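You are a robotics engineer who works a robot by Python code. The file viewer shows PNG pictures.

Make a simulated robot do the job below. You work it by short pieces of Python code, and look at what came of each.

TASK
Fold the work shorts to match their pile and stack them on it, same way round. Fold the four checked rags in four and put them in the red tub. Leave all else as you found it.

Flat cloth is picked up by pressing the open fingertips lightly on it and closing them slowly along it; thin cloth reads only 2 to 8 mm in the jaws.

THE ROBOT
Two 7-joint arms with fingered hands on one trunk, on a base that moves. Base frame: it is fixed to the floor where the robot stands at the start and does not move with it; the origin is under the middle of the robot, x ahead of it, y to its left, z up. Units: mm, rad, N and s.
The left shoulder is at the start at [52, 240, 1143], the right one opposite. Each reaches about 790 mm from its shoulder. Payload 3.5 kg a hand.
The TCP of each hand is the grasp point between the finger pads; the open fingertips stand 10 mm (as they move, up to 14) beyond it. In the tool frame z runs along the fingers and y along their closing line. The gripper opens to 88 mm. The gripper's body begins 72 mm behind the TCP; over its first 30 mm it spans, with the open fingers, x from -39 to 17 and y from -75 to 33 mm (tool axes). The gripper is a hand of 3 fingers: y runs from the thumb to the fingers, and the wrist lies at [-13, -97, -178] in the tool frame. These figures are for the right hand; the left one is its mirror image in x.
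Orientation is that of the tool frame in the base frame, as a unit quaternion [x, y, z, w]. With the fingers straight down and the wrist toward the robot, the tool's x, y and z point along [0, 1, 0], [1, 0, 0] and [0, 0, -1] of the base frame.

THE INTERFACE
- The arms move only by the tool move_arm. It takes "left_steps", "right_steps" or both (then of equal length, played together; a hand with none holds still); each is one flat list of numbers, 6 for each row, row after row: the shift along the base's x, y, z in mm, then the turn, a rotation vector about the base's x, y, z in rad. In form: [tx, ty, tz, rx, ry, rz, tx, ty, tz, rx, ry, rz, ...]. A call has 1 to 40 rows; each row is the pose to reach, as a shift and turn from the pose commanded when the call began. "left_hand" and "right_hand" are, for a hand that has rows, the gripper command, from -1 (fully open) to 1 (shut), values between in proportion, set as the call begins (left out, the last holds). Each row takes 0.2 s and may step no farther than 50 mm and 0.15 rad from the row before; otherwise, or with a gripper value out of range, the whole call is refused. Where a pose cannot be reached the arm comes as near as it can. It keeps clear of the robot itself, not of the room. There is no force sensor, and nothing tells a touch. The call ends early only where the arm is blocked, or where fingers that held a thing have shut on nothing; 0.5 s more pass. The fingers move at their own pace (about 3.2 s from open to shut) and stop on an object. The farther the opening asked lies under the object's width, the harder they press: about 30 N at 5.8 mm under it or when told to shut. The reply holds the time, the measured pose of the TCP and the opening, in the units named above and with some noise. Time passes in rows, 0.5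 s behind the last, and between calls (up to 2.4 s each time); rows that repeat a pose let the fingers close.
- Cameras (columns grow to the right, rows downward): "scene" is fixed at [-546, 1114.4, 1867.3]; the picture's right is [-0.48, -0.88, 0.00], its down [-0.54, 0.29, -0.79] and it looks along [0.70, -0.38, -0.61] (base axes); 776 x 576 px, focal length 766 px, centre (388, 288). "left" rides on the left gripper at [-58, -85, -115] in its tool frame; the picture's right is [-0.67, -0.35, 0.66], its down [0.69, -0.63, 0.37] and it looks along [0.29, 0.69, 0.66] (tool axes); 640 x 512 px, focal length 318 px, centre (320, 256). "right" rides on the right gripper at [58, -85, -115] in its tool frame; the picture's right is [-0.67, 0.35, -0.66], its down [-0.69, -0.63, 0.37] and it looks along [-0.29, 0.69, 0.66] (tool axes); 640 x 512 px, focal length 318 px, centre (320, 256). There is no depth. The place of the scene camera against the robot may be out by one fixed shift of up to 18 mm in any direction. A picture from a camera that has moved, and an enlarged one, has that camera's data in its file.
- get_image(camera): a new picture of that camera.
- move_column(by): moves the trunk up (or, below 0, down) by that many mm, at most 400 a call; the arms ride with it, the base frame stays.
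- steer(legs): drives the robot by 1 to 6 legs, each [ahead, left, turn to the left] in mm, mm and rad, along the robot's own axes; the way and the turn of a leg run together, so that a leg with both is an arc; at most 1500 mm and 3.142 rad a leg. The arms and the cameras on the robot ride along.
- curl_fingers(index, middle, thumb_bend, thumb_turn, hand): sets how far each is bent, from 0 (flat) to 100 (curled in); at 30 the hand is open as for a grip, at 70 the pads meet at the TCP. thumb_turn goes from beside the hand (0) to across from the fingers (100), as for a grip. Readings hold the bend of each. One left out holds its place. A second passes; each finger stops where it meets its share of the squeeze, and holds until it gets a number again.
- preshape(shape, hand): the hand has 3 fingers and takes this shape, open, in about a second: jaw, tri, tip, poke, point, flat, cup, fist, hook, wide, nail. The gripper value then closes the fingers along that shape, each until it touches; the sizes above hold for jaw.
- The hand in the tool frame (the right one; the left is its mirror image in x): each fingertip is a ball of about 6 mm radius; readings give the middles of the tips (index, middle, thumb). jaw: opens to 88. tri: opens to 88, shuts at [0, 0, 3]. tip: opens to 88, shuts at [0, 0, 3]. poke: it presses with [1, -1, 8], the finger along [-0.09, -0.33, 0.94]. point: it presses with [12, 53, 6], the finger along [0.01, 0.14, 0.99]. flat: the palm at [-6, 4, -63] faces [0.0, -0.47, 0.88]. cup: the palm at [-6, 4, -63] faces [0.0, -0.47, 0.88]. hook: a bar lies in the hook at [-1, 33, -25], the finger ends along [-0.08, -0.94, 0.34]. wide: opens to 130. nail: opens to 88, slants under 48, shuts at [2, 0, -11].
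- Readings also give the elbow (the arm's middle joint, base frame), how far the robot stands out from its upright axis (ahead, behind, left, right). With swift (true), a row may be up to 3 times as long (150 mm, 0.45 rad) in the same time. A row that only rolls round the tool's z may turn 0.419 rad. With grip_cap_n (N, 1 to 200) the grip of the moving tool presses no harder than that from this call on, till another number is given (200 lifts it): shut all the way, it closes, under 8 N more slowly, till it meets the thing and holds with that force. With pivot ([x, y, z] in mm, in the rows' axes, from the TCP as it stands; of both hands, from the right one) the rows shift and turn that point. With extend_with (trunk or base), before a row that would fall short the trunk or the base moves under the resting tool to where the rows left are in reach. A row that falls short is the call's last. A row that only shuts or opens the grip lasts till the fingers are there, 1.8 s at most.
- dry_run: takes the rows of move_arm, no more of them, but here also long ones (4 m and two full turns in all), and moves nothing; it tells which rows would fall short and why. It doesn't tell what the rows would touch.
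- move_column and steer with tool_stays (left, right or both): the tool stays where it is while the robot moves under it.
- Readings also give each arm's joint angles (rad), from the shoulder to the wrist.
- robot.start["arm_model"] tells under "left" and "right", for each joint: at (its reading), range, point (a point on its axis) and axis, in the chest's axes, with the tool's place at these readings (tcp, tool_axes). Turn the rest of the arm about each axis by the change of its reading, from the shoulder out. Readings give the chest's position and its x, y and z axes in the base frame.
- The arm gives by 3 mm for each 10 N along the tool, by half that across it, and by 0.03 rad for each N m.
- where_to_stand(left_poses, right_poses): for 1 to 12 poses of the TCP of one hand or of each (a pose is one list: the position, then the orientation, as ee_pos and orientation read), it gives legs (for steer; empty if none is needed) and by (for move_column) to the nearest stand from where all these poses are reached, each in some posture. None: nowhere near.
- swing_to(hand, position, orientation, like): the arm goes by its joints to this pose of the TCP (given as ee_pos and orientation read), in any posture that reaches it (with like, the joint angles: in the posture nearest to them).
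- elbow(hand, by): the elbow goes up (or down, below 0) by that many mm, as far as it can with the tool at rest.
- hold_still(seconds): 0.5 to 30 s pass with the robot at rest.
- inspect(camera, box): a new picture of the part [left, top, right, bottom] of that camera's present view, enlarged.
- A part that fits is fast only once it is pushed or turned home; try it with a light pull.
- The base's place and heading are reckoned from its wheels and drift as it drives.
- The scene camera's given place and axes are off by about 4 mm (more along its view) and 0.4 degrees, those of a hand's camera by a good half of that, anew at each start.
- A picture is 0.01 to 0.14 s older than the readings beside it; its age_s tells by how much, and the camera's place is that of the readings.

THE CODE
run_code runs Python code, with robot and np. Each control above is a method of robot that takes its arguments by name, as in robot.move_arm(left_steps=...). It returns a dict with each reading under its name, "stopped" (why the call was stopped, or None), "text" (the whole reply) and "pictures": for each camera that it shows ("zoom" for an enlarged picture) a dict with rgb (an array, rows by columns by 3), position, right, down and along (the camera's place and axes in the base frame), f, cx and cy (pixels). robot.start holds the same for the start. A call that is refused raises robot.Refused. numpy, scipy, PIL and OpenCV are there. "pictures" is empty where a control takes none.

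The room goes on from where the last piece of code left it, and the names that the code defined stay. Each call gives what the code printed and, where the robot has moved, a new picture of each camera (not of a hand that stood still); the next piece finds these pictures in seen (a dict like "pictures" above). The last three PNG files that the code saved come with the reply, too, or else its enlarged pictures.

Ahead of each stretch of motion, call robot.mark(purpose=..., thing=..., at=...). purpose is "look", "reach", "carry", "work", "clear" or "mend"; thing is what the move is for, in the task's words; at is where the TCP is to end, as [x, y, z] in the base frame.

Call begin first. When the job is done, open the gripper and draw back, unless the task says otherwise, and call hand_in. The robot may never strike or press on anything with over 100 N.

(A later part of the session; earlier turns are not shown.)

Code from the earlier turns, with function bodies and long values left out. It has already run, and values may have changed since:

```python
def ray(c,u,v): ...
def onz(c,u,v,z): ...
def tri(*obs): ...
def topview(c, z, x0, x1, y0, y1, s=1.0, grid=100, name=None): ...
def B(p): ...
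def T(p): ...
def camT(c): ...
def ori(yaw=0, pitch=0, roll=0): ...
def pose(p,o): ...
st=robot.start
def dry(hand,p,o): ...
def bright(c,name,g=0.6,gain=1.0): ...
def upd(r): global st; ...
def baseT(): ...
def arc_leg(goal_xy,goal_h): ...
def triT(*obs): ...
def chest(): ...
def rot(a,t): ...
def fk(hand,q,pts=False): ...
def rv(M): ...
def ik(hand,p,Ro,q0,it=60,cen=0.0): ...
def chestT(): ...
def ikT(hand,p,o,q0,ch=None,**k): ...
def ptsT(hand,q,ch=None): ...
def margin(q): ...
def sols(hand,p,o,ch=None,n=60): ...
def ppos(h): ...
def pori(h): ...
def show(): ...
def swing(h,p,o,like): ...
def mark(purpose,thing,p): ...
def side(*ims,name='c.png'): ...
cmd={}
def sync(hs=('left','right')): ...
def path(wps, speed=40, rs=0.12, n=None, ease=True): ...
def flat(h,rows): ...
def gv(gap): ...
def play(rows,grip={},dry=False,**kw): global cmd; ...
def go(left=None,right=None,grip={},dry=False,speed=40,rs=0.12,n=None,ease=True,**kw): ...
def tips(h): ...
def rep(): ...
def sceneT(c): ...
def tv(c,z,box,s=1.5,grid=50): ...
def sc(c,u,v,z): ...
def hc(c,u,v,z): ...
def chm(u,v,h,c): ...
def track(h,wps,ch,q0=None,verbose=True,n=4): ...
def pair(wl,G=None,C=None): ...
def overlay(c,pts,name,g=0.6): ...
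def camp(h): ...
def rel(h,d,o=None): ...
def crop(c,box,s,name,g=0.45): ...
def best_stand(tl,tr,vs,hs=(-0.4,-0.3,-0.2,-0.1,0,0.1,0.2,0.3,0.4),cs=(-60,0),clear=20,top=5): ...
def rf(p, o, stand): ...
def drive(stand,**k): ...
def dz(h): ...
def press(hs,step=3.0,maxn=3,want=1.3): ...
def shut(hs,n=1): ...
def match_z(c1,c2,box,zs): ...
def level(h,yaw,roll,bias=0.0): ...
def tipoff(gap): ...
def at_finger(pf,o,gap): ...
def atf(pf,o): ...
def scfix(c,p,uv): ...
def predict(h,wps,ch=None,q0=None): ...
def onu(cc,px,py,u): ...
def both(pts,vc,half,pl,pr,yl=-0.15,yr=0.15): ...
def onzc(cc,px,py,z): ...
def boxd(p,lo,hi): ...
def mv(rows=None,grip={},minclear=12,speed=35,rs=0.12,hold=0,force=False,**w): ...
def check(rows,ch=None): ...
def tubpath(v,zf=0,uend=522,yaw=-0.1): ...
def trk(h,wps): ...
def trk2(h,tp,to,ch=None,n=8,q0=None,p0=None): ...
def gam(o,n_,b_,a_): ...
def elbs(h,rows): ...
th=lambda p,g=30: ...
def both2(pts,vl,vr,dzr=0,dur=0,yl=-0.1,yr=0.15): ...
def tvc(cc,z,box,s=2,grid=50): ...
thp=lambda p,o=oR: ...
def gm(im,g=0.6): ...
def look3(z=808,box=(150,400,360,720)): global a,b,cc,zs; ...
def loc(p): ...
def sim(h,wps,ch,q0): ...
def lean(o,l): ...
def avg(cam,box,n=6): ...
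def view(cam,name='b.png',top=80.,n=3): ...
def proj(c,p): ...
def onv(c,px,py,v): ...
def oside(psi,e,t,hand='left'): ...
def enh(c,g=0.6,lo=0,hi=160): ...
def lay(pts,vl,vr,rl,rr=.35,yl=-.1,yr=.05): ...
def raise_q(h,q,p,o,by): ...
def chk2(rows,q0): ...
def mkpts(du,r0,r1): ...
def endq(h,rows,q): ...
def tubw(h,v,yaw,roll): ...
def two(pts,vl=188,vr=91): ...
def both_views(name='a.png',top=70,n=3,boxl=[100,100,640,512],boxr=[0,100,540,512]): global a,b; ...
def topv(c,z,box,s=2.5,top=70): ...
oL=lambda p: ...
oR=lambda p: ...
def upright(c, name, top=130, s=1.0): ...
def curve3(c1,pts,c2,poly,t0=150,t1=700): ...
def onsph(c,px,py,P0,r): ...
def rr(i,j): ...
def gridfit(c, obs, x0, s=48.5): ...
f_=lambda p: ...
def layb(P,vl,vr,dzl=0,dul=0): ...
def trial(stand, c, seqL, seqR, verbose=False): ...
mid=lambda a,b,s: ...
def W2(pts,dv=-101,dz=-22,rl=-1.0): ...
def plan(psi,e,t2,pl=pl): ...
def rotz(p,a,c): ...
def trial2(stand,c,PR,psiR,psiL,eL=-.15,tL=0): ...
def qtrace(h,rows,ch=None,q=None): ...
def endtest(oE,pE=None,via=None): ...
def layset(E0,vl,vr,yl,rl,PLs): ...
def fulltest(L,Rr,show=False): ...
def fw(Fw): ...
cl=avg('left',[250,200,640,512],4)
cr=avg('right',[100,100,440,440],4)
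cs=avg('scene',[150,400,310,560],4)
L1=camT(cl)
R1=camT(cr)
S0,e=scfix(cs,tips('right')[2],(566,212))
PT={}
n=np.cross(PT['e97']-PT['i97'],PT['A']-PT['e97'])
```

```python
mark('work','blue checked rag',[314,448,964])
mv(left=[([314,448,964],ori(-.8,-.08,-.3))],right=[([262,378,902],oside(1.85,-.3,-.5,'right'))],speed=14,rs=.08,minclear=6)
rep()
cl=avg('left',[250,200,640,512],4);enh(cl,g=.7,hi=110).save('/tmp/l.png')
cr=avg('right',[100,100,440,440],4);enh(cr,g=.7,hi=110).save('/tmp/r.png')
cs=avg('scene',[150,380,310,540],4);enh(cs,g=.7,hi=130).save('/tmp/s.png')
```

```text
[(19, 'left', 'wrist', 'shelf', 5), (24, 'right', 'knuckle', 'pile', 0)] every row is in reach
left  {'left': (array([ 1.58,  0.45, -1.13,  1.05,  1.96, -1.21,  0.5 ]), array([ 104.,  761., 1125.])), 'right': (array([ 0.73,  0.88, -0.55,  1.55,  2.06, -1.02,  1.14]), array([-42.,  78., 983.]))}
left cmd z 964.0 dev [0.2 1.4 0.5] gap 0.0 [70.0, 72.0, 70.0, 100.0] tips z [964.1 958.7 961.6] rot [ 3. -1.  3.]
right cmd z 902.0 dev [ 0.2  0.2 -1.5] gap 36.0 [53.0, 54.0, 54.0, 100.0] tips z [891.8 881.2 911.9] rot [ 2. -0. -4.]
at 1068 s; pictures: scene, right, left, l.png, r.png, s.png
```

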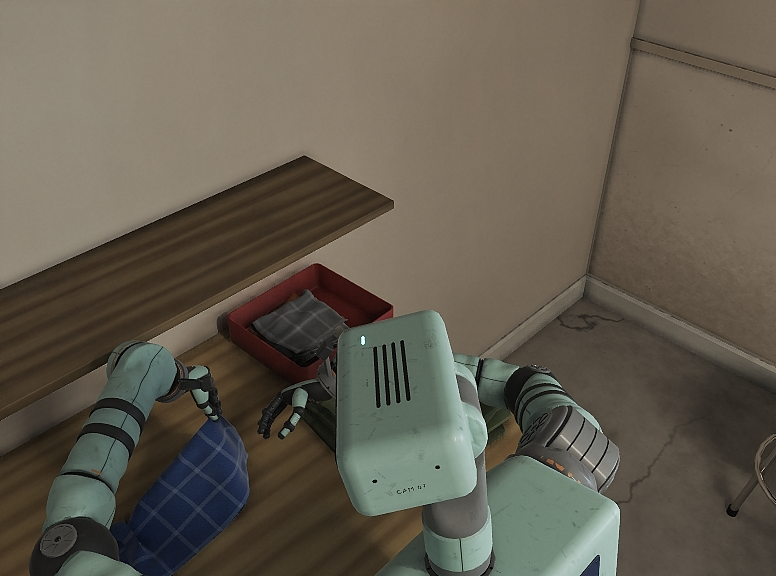

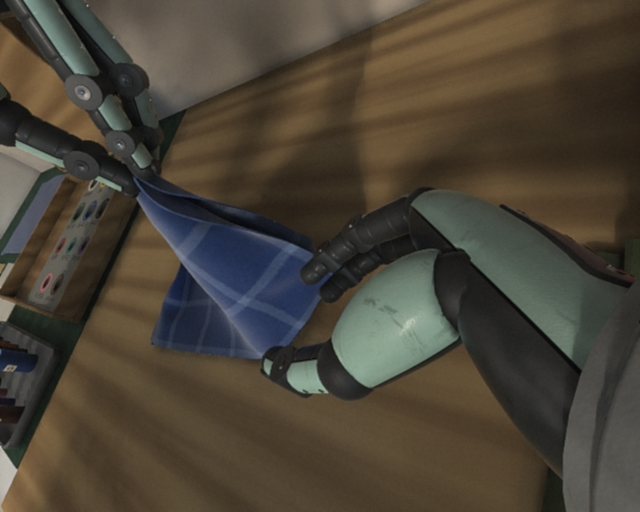

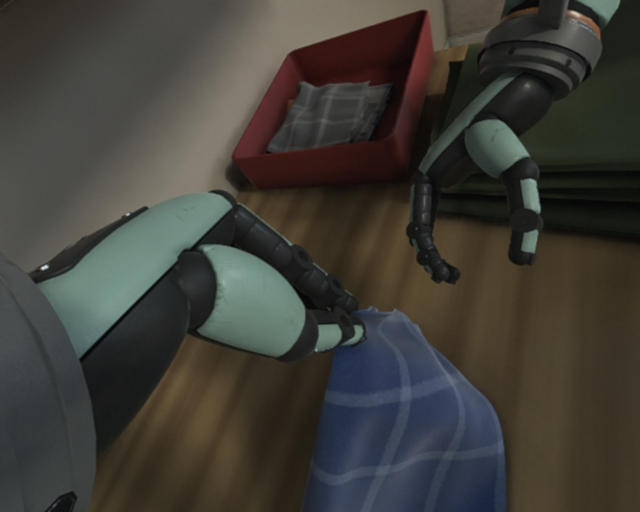

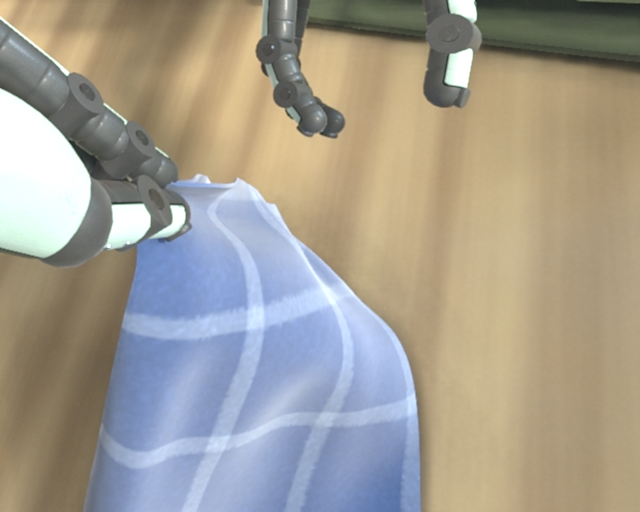

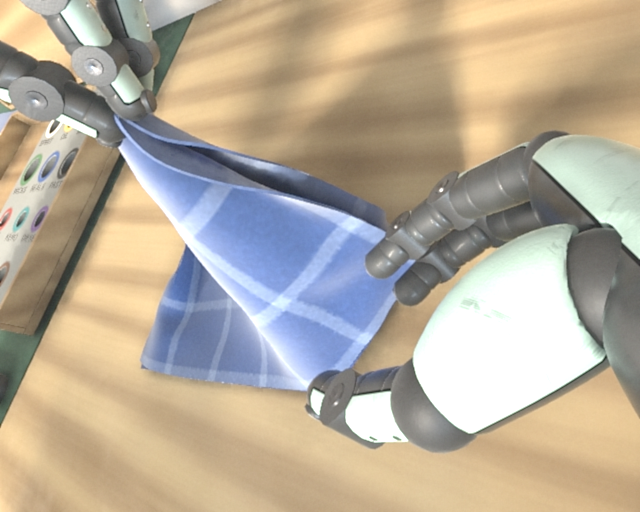

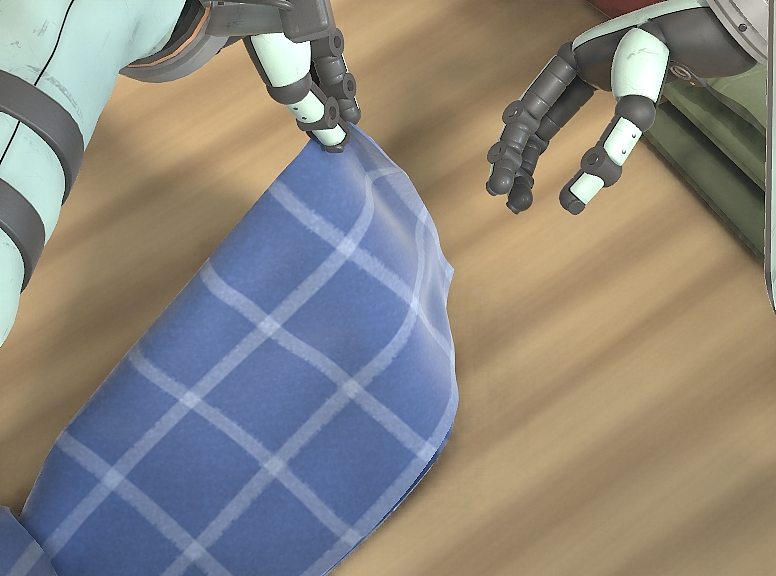

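```python
L1=camT(cl);R1=camT(cr);S0,e=scfix(cs,tips('right')[2],(572,203));print(e)
PT={}
for nm,obs in[('A',[(L1,274,205),(S0,454,270)]),('e97',[(R1,351,219),(S0,428,213)]),('i97',[(R1,282,302),(S0,414,303)]),('n48',[(R1,360,338),(S0,449,362)]),('e48',[(R1,223,184),(S0,403,172)])]:
    PT[nm]=tri(*obs)[0];print(nm,tri(*obs))
inw=(PT['i97']-PT['e97']);inw/=np.linalg.norm(inw);ed=PT['A']-PT['e97'];ed/=np.linalg.norm(ed);n=np.cross(-inw,ed);print('normal',n.round(2),'inward',inw.round(2),'edge',ed.round(2))
for psi,e_,t in[(2.2,-.2,-.2),(2.3,-.15,-.2),(2.35,-.2,-.1),(2.15,-.25,-.3)]:
    o=oside(psi,e_,t,'right');z=o.apply([0,0,1]);g=PT['e97']+17*ed+23*inw+3*n
    rows=path(dict(right=[(g-55*z+[0,0,5],o),(g,o)]),25,.1);print((psi,e_,t),g.round(),round(float(z@n),2),round(float(o.apply([0,1,0])@n),2),round(np.degrees(np.arccos(-z@ed))),chk2(rows,{}))
```

```text
[  3.38 -13.46   9.19]
A (array([303.8, 407.3, 836.1]), [0.2, 0.2])
e97 (array([306.2, 415.6, 883.2]), [1.5, 1.5])
i97 (array([270.8, 449.6, 876.7]), [0.6, 0.6])
n48 (array([266.8, 439.5, 829. ]), [0.7, 0.7])
e48 (array([295.6, 430.8, 933.5]), [2.8, 2.8])
normal [ 0.7   0.7  -0.16] inward [-0.71  0.69 -0.13] edge [-0.05 -0.17 -0.98]
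(2.2, -0.2, -0.2) [291. 431. 863.] 0.18 0.98 95 ([(-4, 'right', 'palm', 'pile', 7)], {'right': (np.float64(976.0), array([-172.,  532., 1343.]))}, {'right': (0.0, np.float64(904.7))})
(2.3, -0.15, -0.2) [291. 431. 863.] 0.08 0.99 93 ([(-15, 'right', 'wrist', 'pile', 9)], {'right': (np.float64(977.0), array([  74.,  267., 1023.]))}, {'right': (0.0, np.float64(49.2))})
(2.35, -0.2, -0.1) [291. 431. 863.] 0.04 1.0 96 ([(-11, 'right', 'wrist', 'pile', 10)], {'right': (np.float64(977.0), array([ 52., 218., 994.]))}, {'right': (0.03, np.float64(63.9))})
(2.15, -0.25, -0.3) [291. 431. 863.] 0.23 0.95 97 ([(3, 'right', 'palm', 'pile', 6)], {'right': (np.float64(967.0), array([ 24., 183., 967.]))}, {'right': (0.37, np.float64(0.1))})
at 1068 s; pictures: none, as the robot has not moved
```

```python
mark('work','blue checked rag',[272,466,988])
mv(left=[([272,466,988],ori(-.9,-.05,-.35))],right=[([280,384,908],oside(2.0,-.25,-.3,'right'))],speed=14,rs=.08,minclear=6)
rep()
cl=avg('left',[250,200,640,512],4);enh(cl,g=.7,hi=110).save('/tmp/l.png')
cr=avg('right',[100,100,440,440],4);enh(cr,g=.7,hi=110).save('/tmp/r.png')
cs=avg('scene',[150,380,310,540],4);enh(cs,g=.7,hi=130).save('/tmp/s.png')
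```

```text
[(24, 'left', 'wrist', 'shelf', 0), (33, 'right', 'knuckle', 'pile', 0)] every row is in reach
left  {'left': (array([ 1.53,  0.6 , -1.08,  1.31,  2.03, -1.24,  0.53]), array([  99.,  807., 1126.])), 'right': (array([ 0.79,  0.71, -0.45,  1.26,  2.32, -1.27,  0.74]), array([-16., 119., 966.]))}
left cmd z 988.0 dev [0.1 1.4 0.4] gap 0.0 [70.0, 72.0, 70.0, 100.0] tips z [986.9 982.2 985.4] rot [-2.  2. -2.]
right cmd z 908.0 dev [ 0.7  0.6 -1.9] gap 36.0 [53.0, 54.0, 54.0, 100.0] tips z [902.2 890.3 913.4] rot [ 0.  2. -4.]
at 1070 s; pictures: scene, right, left, l.png, r.png, s.png
```

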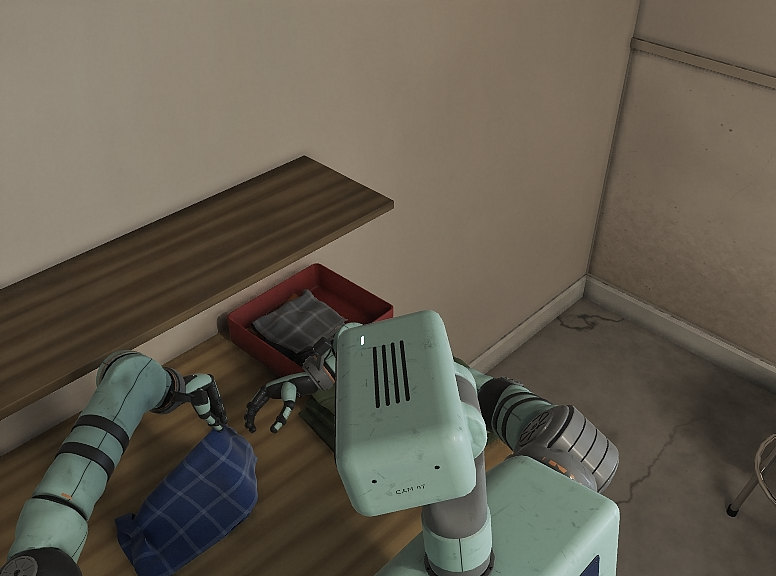

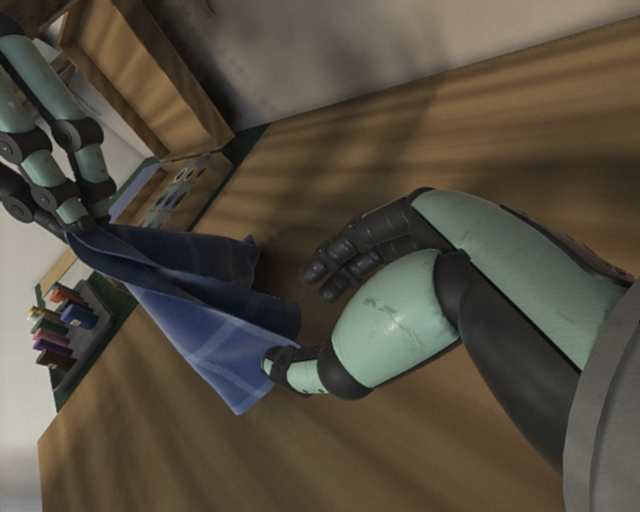

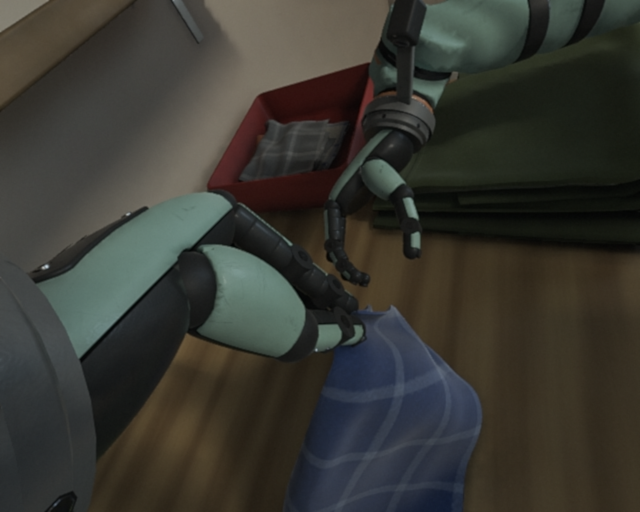

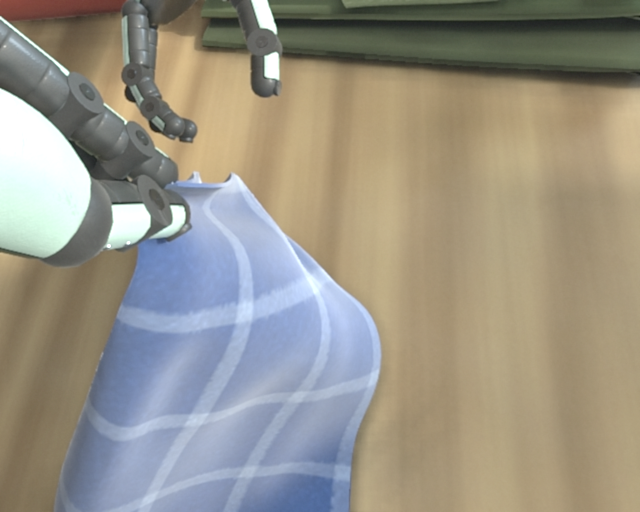

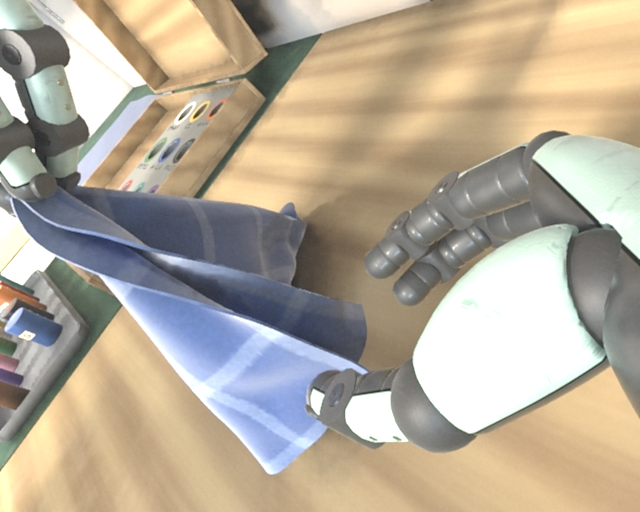

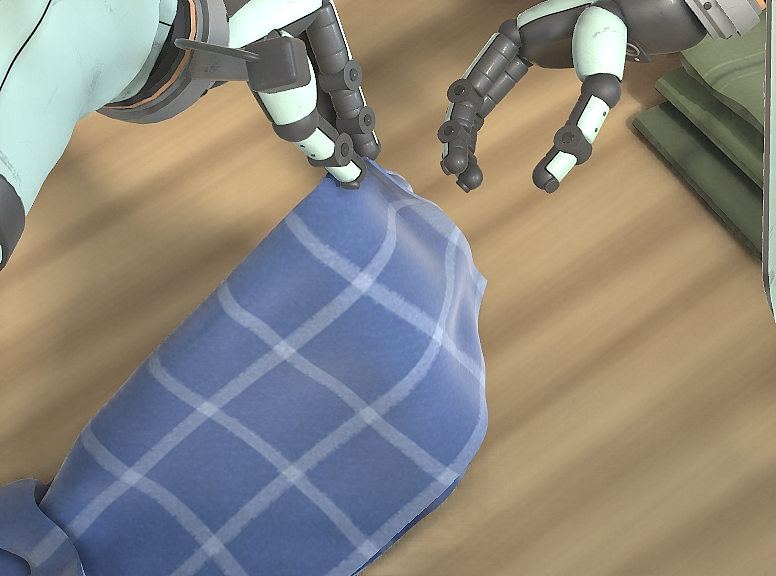

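```python
L1=camT(cl);R1=camT(cr);S0,e=scfix(cs,tips('right')[2],(546,178));print(e)
PT={}
for nm,obs in[('A',[(R1,368,371),(S0,487,280)]),('e97',[(R1,268,325),(S0,458,227)]),('i97',[(R1,207,389),(S0,439,335)]),('n48',[(R1,290,445),(S0,479,378)])]:
    PT[nm]=tri(*obs)[0];print(nm,tri(*obs))
print('B',onsph(R1,363,305,ppos('left'),133),'far e97',onsph(R1,275,280,ppos('left'),86))
inw=(PT['i97']-PT['e97']);inw/=np.linalg.norm(inw);ed=PT['A']-PT['e97'];ed/=np.linalg.norm(ed);n=np.cross(-inw,ed);print('normal',n.round(2),'inward',inw.round(2),'edge',ed.round(2))
for psi,e_,t in[(2.05,-.1,-.15),(2.15,-.1,-.15),(2.2,-.05,-.2),(2.1,-.2,-.2)]:
    o=oside(psi,e_,t,'right');z=o.apply([0,0,1]);g=PT['e97']+19*ed+23*inw+7*n
    rows=path(dict(right=[(g-45*z+[0,0,5],o),(g,o)]),25,.1);print((psi,e_,t),g.round(),round(float(z@n),2),round(float(o.apply([0,1,0])@n),2),round(np.degrees(np.arccos(-z@ed))),chk2(rows,{}))
```

```text
[  2.41 -12.99   8.29]
A (array([267.1, 414.4, 866. ]), [3.0, 3.0])
e97 (array([264.4, 425. , 912.7]), [1.5, 1.5])
i97 (array([231.9, 461.8, 897.5]), [1.5, 1.5])
n48 (array([227.6, 446.9, 856.8]), [0.1, 0.1])
B (array([273., 338., 956.]), array([297., 446., 859.])) far e97 (array([276., 398., 938.]), array([284., 452., 905.]))
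normal [ 0.76  0.63 -0.1 ] inward [-0.63  0.72 -0.3 ] edge [ 0.06 -0.22 -0.97]
(2.05, -0.1, -0.15) [256. 442. 887.] 0.22 0.97 83 ([(-6, 'right', 'wrist', 'pile', 5)], {'right': (np.float64(925.0), array([-25., 164., 925.]))}, {'right': (0.38, np.float64(0.0))})
(2.15, -0.1, -0.15) [256. 442. 887.] 0.12 0.99 83 ([(-6, 'right', 'wrist', 'pile', 5)], {'right': (np.float64(937.0), array([ -7., 174., 937.]))}, {'right': (0.29, np.float64(0.0))})
(2.2, -0.05, -0.2) [256. 442. 887.] 0.07 0.99 81 ([(-10, 'right', 'wrist', 'pile', 5)], {'right': (np.float64(944.0), array([  4., 182., 944.]))}, {'right': (0.21, np.float64(0.1))})
(2.1, -0.2, -0.2) [256. 442. 887.] 0.18 0.97 89 ([(16, 'right', 'wrist', 'pile', 4)], {'right': (np.float64(940.0), array([-14., 156., 940.]))}, {'right': (0.44, np.float64(0.0))})
at 1070 s; pictures: none, as the robot has not moved
```

```python
o=oside(2.12,-.2,-.18,'right');z=o.apply([0,0,1]);g=PT['e97']+17*ed+28*inw+18*n;print(g)
rows=path(dict(right=[(g-42*z+[0,0,6],o),(g,o)]),14,.1);print(len(rows['right']),chk2(rows,{}))
mark('reach','blue checked rag',g)
mv(rows,grip={'right':gv(64)},minclear=8,hold=2)
rep();print(tips('right'))
cl=avg('left',[250,200,640,512],4);enh(cl,g=.7,hi=110).save('/tmp/l.png')
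cr=avg('right',[100,100,500,500],4);enh(cr,g=.7,hi=110).save('/tmp/r.png')
cs=avg('scene',[170,380,330,540],4);enh(cs,g=.7,hi=130).save('/tmp/s.png')
```

```text
[261.38 452.67 886.08]
7 ([(13, 'right', 'wrist', 'pile', 6)], {'right': (np.float64(941.0), array([ -5., 169., 941.]))}, {'right': (0.43, np.float64(0.1))})
[(13, 'right', 'wrist', 'pile', 8)] every row is in reach
right  {'right': (array([ 0.81,  0.52, -0.45,  1.16,  2.35, -1.32,  0.55]), array([ -5., 169., 941.]))}
left cmd z 988.0 dev [0.1 1.5 0.1] gap 0.0 [70.0, 72.0, 70.0, 100.0] tips z [986.6 981.9 985.1] rot [-2.  2. -2.]
right cmd z 886.1 dev [ 1.2 -0.5 -1.4] gap 63.3 [41.0, 41.0, 42.0, 99.0] tips z [881.7 869.6 890.6] rot [-2.  1.  0.]
[[292.64 474.47 881.71]
 [293.22 470.86 869.59]
 [229.41 435.95 890.58]]
at 1073 s; pictures: scene, right, l.png, r.png, s.png
```

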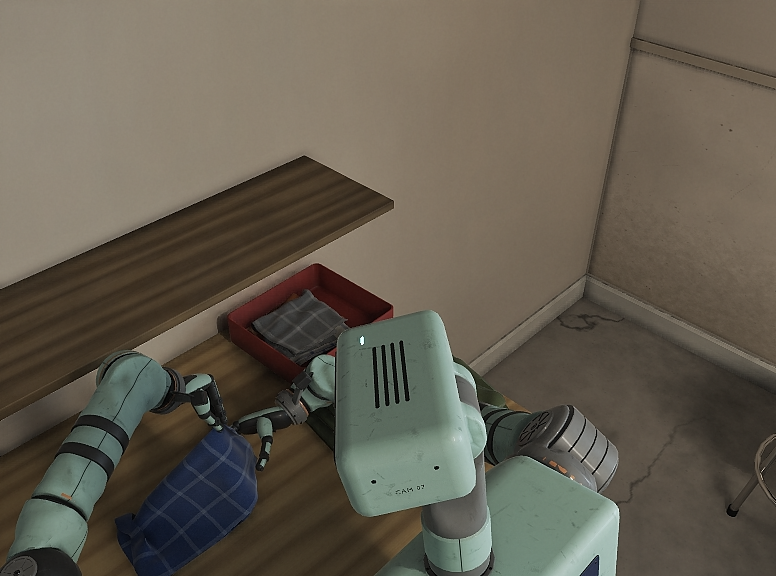

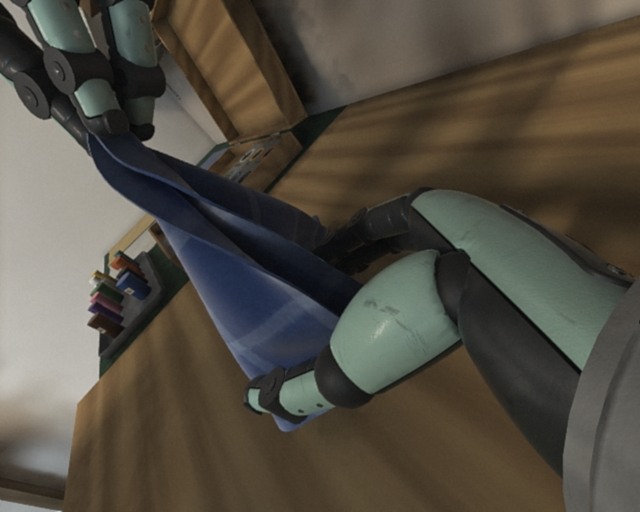

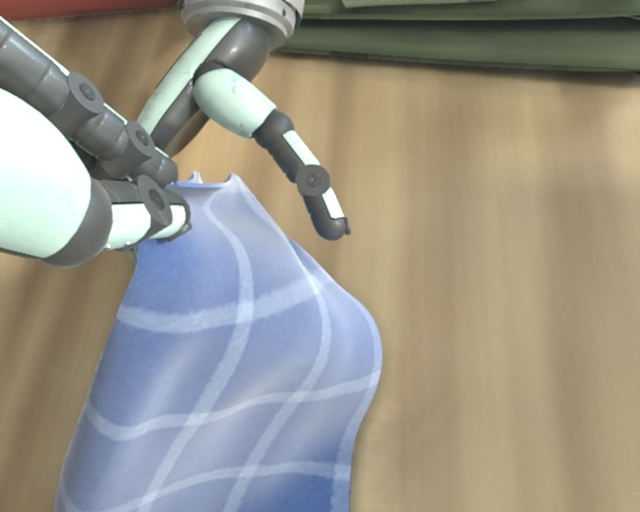

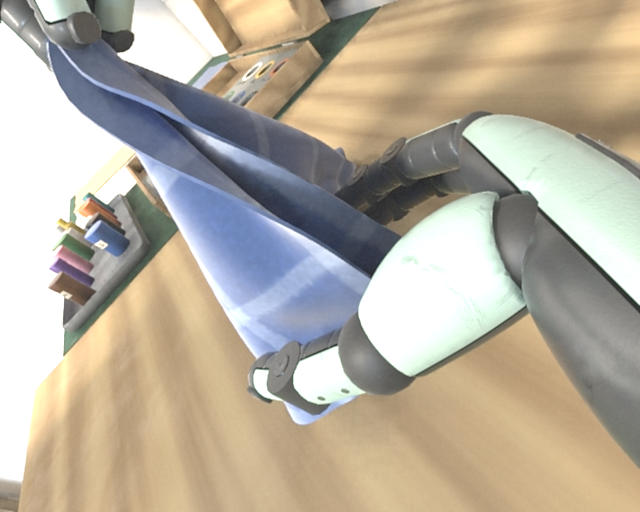

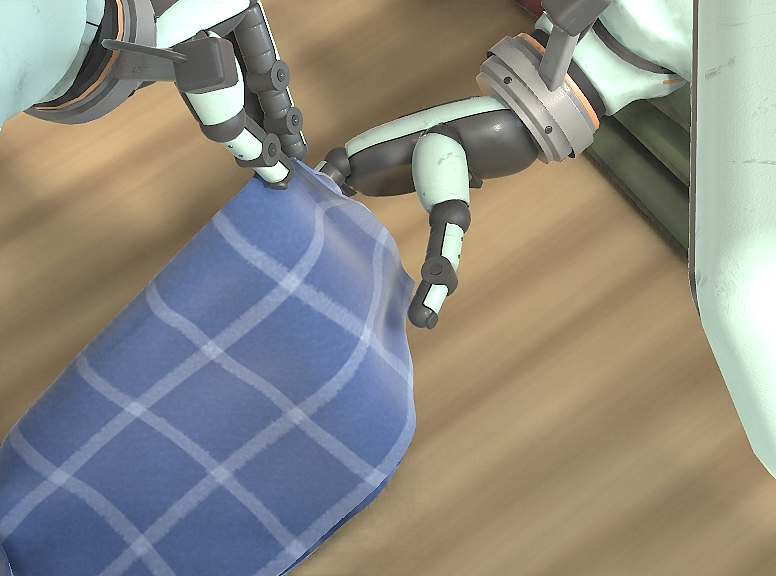

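```python
play({'right':[cmd['right']]*2},{'right':1},grip_cap_n=14)
rep();print(tips('right'))
cr=avg('right',[100,100,500,500],4);enh(cr,g=.7,hi=110).save('/tmp/r.png')
cs=avg('scene',[170,380,330,540],4);enh(cs,g=.7,hi=130).save('/tmp/s.png')
cl=avg('left',[250,200,640,512],4);enh(cl,g=.7,hi=110).save('/tmp/l.png')
```

```text
left cmd z 988.0 dev [0.1 1.5 0. ] gap 0.0 [70.0, 72.0, 70.0, 100.0] tips z [986.5 982.2 985. ] rot [-2.  2. -2.]
right cmd z 886.1 dev [ 1.2 -0.4 -1.3] gap 0.0 [71.0, 71.0, 70.0, 100.0] tips z [888.9 876.9 885.4] rot [-2.  1.  0.]
[[262.29 456.59 888.94]
 [261.12 453.83 876.89]
 [252.41 450.06 885.43]]
at 1077 s; pictures: scene, right, r.png, s.png, l.png
```

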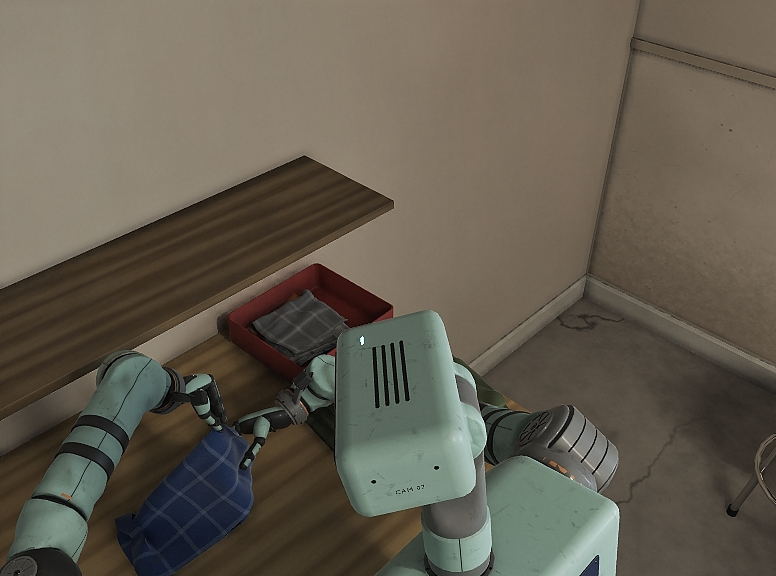

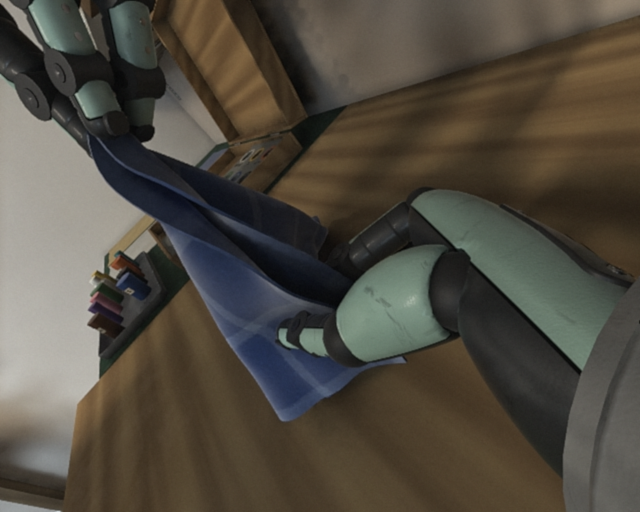

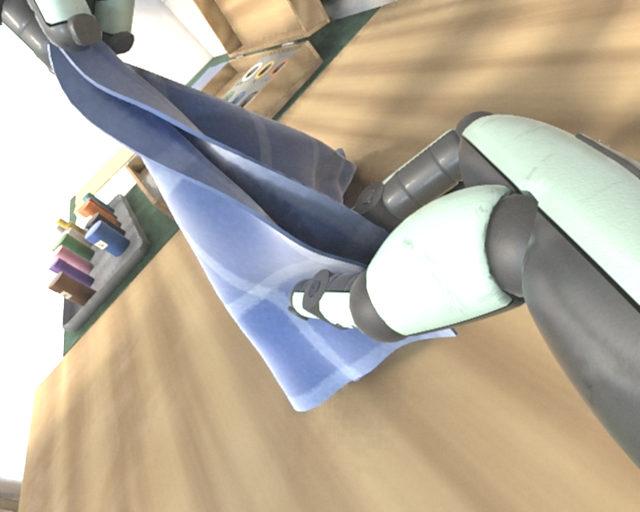

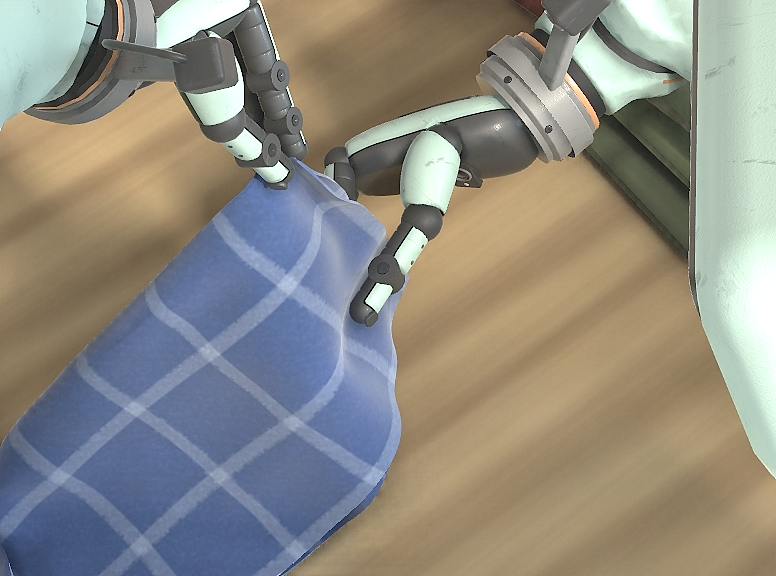

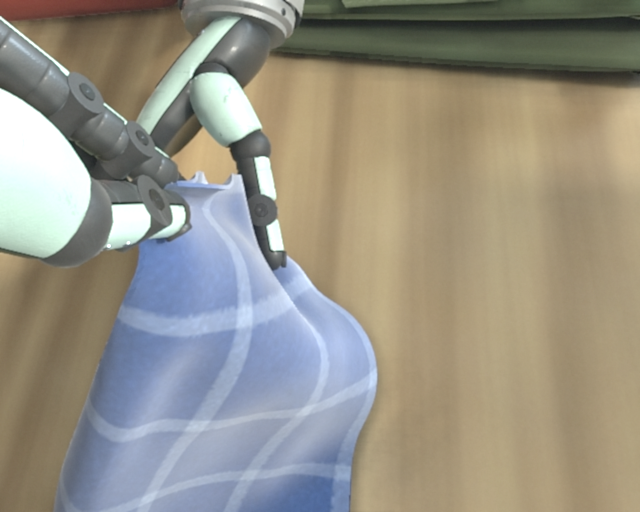

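```python
oLs=ori(-.12,.15,-.92);oRs=ori(.05,.15,.22)
pl0,pr0=cmd['left'][0],cmd['right'][0];pl1=np.array([195,570,1118.]);d0=pr0-pl0;d1=np.array([0,-98,-24.])
Lw=[];Rw=[]
for s,pl_ in[(.35,[250,500,1055]),(.7,[218,545,1105]),(1,pl1)]:
    d=d0+(d1-d0)*s;d=d/np.linalg.norm(d)*100
    Lw.append((np.array(pl_,float),mid(cmd['left'][1],oLs,s)));Rw.append((pl_+d,mid(cmd['right'][1],oRs,s)))
rows=path(dict(left=Lw,right=Rw),30,.11);print(len(rows['left']),chk2(rows,{}),check(rows)[1],[round(np.linalg.norm(a[0]-b[0])) for a,b in zip(rows['left'],rows['right'])])
r=robot.dry_run(**{h+'_steps':flat(h,rows[h][:40]) for h in rows});print(r['text'][:200])
```

```text
13 ([(49, 'left', 'back', 'shelf', 0), (30, 'right', 'elbow', 'pile', 0)], {'left': (np.float64(1127.0), array([ -12.,  991., 1158.])), 'right': (np.float64(945.0), array([  61.,  136., 1186.]))}, {'left': (0.27, np.float64(0.0)), 'right': (0.34, np.float64(0.1))}) {'left': (array([ 1.29,  1.3 , -0.85,  2.24,  1.32, -0.75,  1.86]), array([ -12.,  991., 1158.])), 'right': (array([ 1.62,  0.94, -0.97,  2.18,  1.62, -1.85,  2.15]), array([  61.,  136., 1186.]))} [103, 102, 101, 100, 100, 100, 100, 100, 100, 100, 100, 100, 100]
every row is in reach
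left fingertips at the last pose, as now bent (base frame): [[189.0, 988.0, 1120.0], [186.0, 996.0, 1110.0], [178.0, 988.0, 1115.0]]
right fingertips at the last pose, as now ben
at 1077 s; pictures: scene
```

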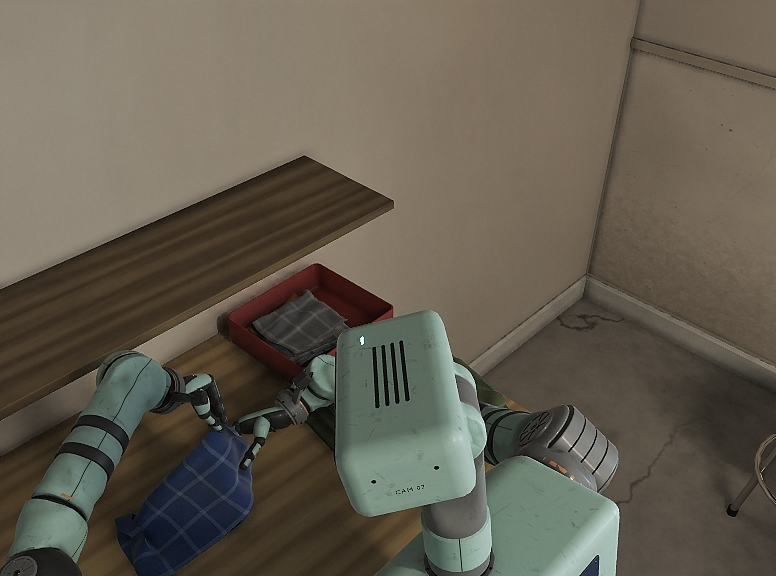

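```python
mark('work','blue checked rag',pl1)
mv(rows)
rep();print(np.round(st['left_joint angles'],2),np.round(st['right_joint angles'],2))
for i in range(4):robot.get_image(camera='scene')
cs=avg('scene',[110,360,326,576],4);enh(cs,g=.7,hi=130).save('/tmp/s.png')
cr=avg('right',[0,100,460,512],4);enh(cr,g=.7,hi=110).save('/tmp/r.png')
cl=avg('left',[150,200,560,512],4);enh(cl,g=.7,hi=110).save('/tmp/l.png')
```

```text
left cmd z 1118.0 dev [0.3 2.8 0.6] gap 0.0 [70.0, 72.0, 70.0, 100.0] tips z [1120.5 1110.4 1116.2] rot [ 3.  3. -3.]
right cmd z 1094.2 dev [ 0.6  0.6 -1.6] gap 0.0 [71.0, 71.0, 70.0, 100.0] tips z [1091.1 1088.6 1086.6] rot [-1. -5. -3.]
[ 1.32  1.31 -0.87  2.25  1.33 -0.74  1.86] [ 1.62  0.94 -0.96  2.19  1.62 -1.86  2.15]
at 1082 s; pictures: scene, right, left, s.png, r.png, l.png
```

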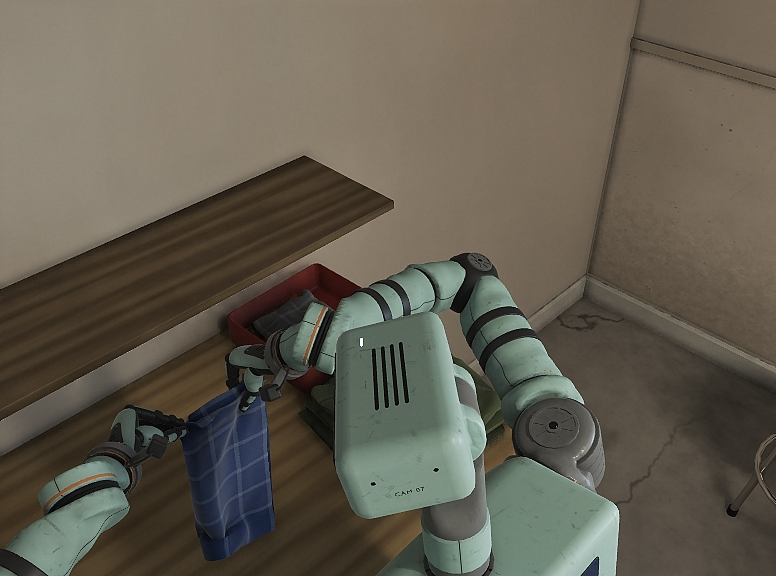

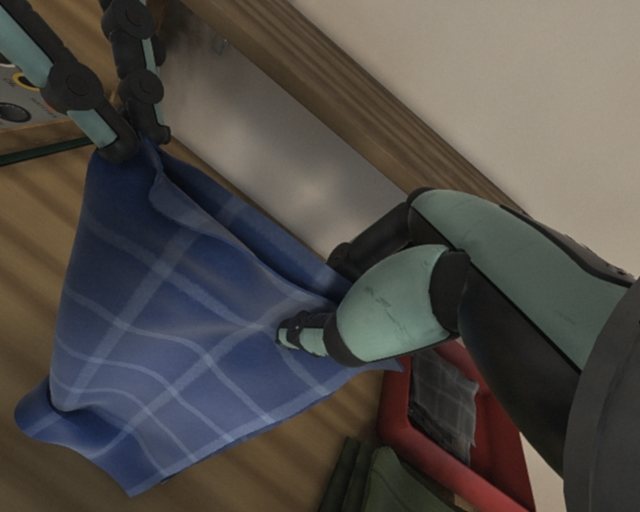

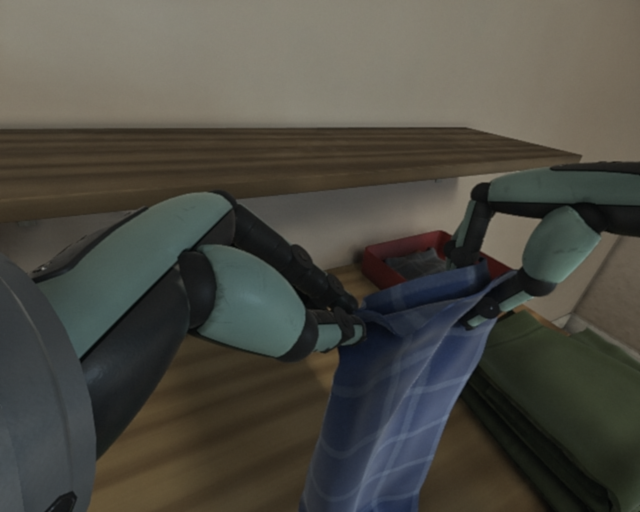

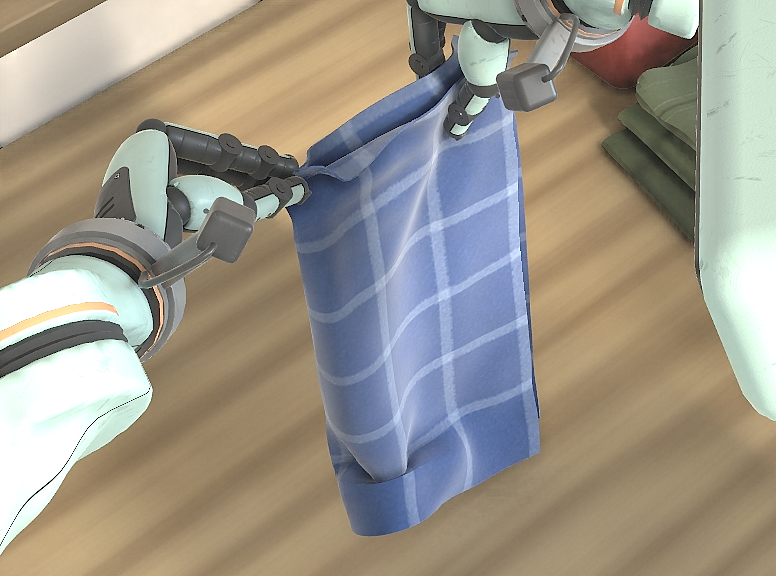

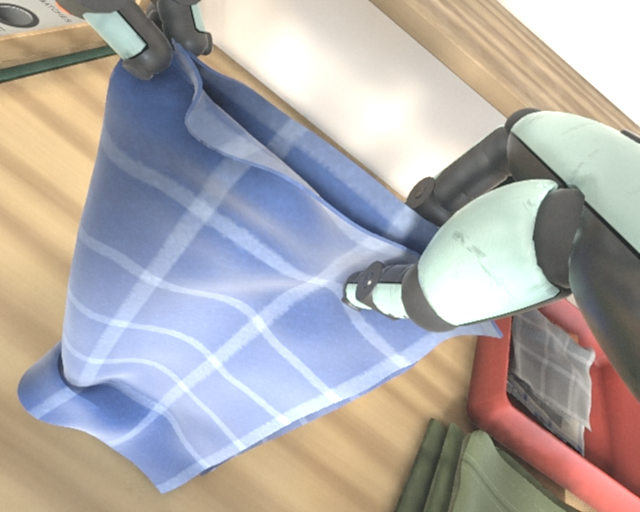

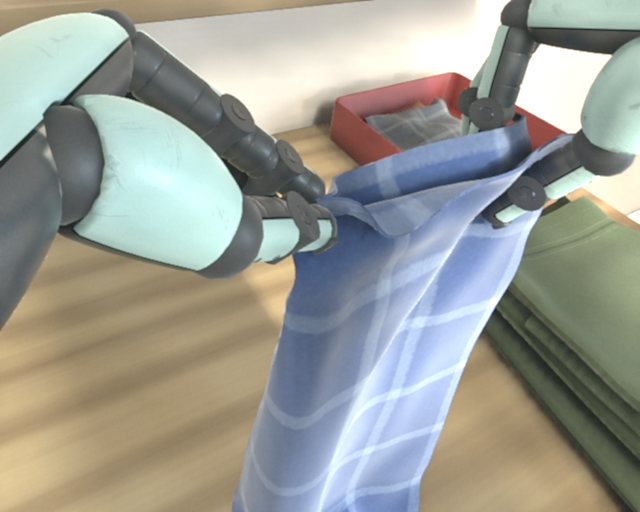

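```python
L1=camT(cl);R1=camT(cr);S0,e=scfix(cs,tips('right')[2],(456,130));print(e)
print('D',tri((S0,539,452),(R1,163,492)),'C',tri((S0,539,418),(R1,205,474)),'st97',tri((S0,467,486),(R1,112,447)),'st48',tri((S0,412,525),(R1,38,416)))
def W3(pts,vl=562,dv=-98,dz=-23):
    return dict(left=[([u,vl+dl,z],ori(-.12,p,rl)) for u,z,p,rl,dl in pts],right=[([u,vl+dl+dv,z+dz],ori(.05,p,.22)) for u,z,p,rl,dl in pts])
E0=178
F=[(E0+4,1084,.15,-.92,4),(E0+30,1058,.1,-.92,2),(E0+64,1028,.05,-.92,0),(E0+95,1001,0,-.92,0),(E0+168,932,0,-.92,0)]
rows=path(W3(F),30,.11);print(len(rows['left']),chk2(rows,{}),check(rows)[1])
```

```text
[ 4.83 -9.25  8.62]
D (array([151.8, 475.1, 839.8]), [0.9, 0.9]) C (array([173.3, 457.8, 834.8]), [0.1, 0.1]) st97 (array([155.9, 521.1, 849.7]), [0.6, 0.6]) st48 (array([145.6, 564.5, 869.1]), [0.1, 0.1])
10 ([(63, 'left', 'back', 'shelf', 6), (61, 'right', 'back', 'shelf', 7)], {'left': (np.float64(1069.0), array([  51.,  907., 1069.])), 'right': (np.float64(1064.0), array([  72.,  185., 1064.]))}, {'left': (0.22, np.float64(0.1)), 'right': (0.26, np.float64(0.0))}) {'left': (array([ 1.22,  0.86, -1.12,  1.43,  1.75, -0.47,  0.94]), array([  51.,  907., 1069.])), 'right': (array([ 1.3 ,  0.65, -1.01,  1.45,  1.21, -1.33,  1.47]), array([  72.,  185., 1064.]))}
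at 1082 s; pictures: none, as the robot has not moved
```

```python
def W3(pts,vl=562,dv=-98):
    return dict(left=[([u,vl,z],ori(-.12,p,rl)) for u,z,p,rl,du,dz in pts],right=[([u+du,vl+dv,z+dz],ori(.05,p,.22)) for u,z,p,rl,du,dz in pts])
F=[(214,1085,.12,-.92,0,-23),(238,1058,.08,-.92,-2,-23),(270,1028,.04,-.92,-4,-23),(300,1000,0,-.92,-6,-22),(360,934,0,-.92,-8,-22)]
rows=path(W3(F),28,.11);print(len(rows['left']),chk2(rows,{}))
mark('work','blue checked rag',[360,562,934])
mv(rows)
rep();print(np.round(st['left_joint angles'],2),np.round(st['right_joint angles'],2))
cs=avg('scene',[100,400,320,576],4);enh(cs,g=.7,hi=130).save('/tmp/s.png')
cr=avg('right',[0,100,460,512],4);enh(cr,g=.7,hi=110).save('/tmp/r.png')
```

```text
10 ([(47, 'left', 'back', 'shelf', 6), (48, 'right', 'back', 'shelf', 6)], {'left': (np.float64(1061.0), array([  55.,  896., 1061.])), 'right': (np.float64(1065.0), array([  73.,  189., 1065.]))}, {'left': (0.29, np.float64(0.0)), 'right': (0.35, np.float64(0.0))})
left cmd z 934.0 dev [ 0.9  1.3 -0.2] gap 0.0 [70.0, 72.0, 70.0, 100.0] tips z [935.4 925.6 932.6] rot [-1. -2.  1.]
right cmd z 912.0 dev [ 1.  -0.4 -1.9] gap 0.0 [71.0, 71.0, 70.0, 100.0] tips z [908.4 904.6 906.6] rot [-0. -1.  1.]
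[ 1.2   0.81 -1.03  1.37  1.76 -0.55  0.9 ] [ 1.31  0.65 -1.01  1.44  1.22 -1.32  1.46]
at 1085 s; pictures: scene, right, left, s.png, r.png
```

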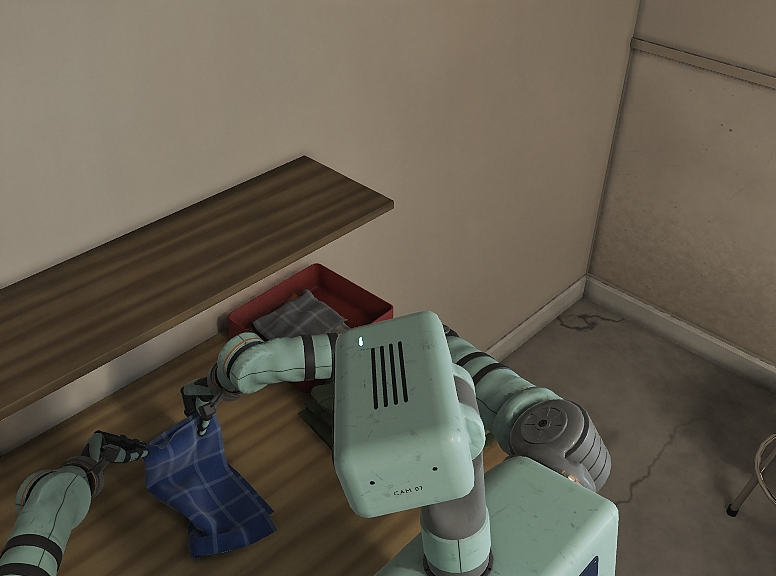

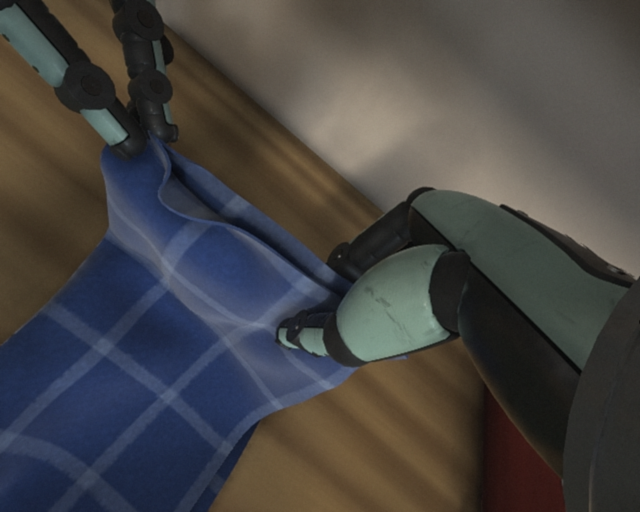

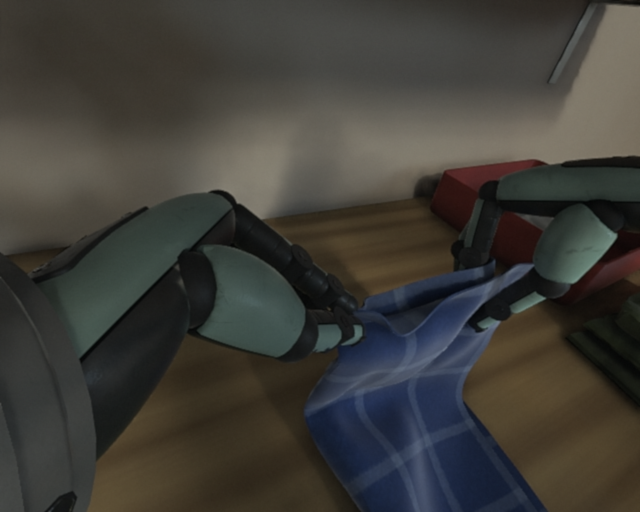

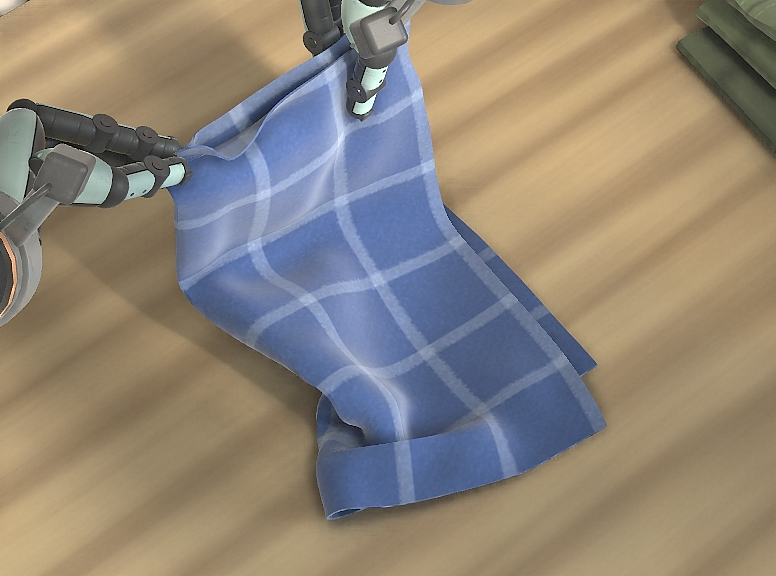

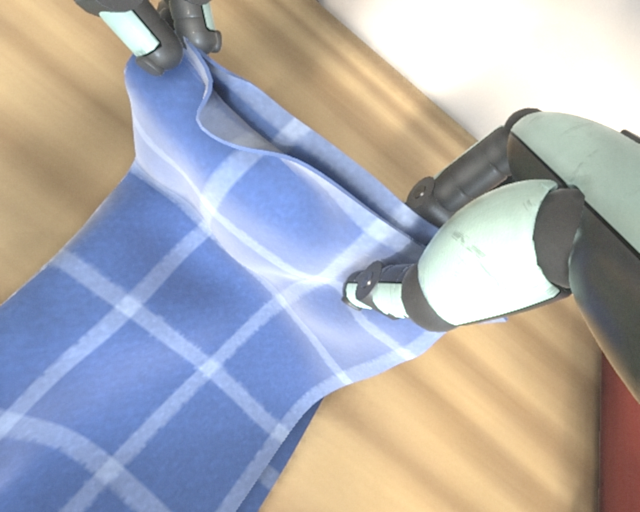

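```python
S2=sceneT(cs);S2['position']=S2['position']+np.array([5,-9,9.])
for nm,px,z in[('D',(606,427),807),('C',(597,366),804),('Mp',(329,518),808),('st48',(407,502),812),('st97',(510,476),808),('cuffL',(322,450),825),('fold4',(322,392),815),('fold3',(250,345),812),('free4',(512,298),810),('free5',(562,360),807)]:print(nm,onz(S2,*px,z).round())
cs3=avg('scene',[170,490,290,570],6);enh(cs3,g=.6,hi=110).save('/tmp/s.png')
im=topv(S2,808,(120,400,400,640));im.save('/tmp/t.png')
```

```text
D [168. 461. 807.]
C [202. 441. 804.]
Mp [221. 587. 808.]
st48 [199. 557. 812.]
st97 [179. 512. 808.]
cuffL [244. 573. 825.]
fold4 [279. 552. 815.]
fold3 [331. 561. 812.]
free4 [262. 448. 810.]
free5 [215. 452. 807.]
at 1085 s; pictures: s.png, t.png
```

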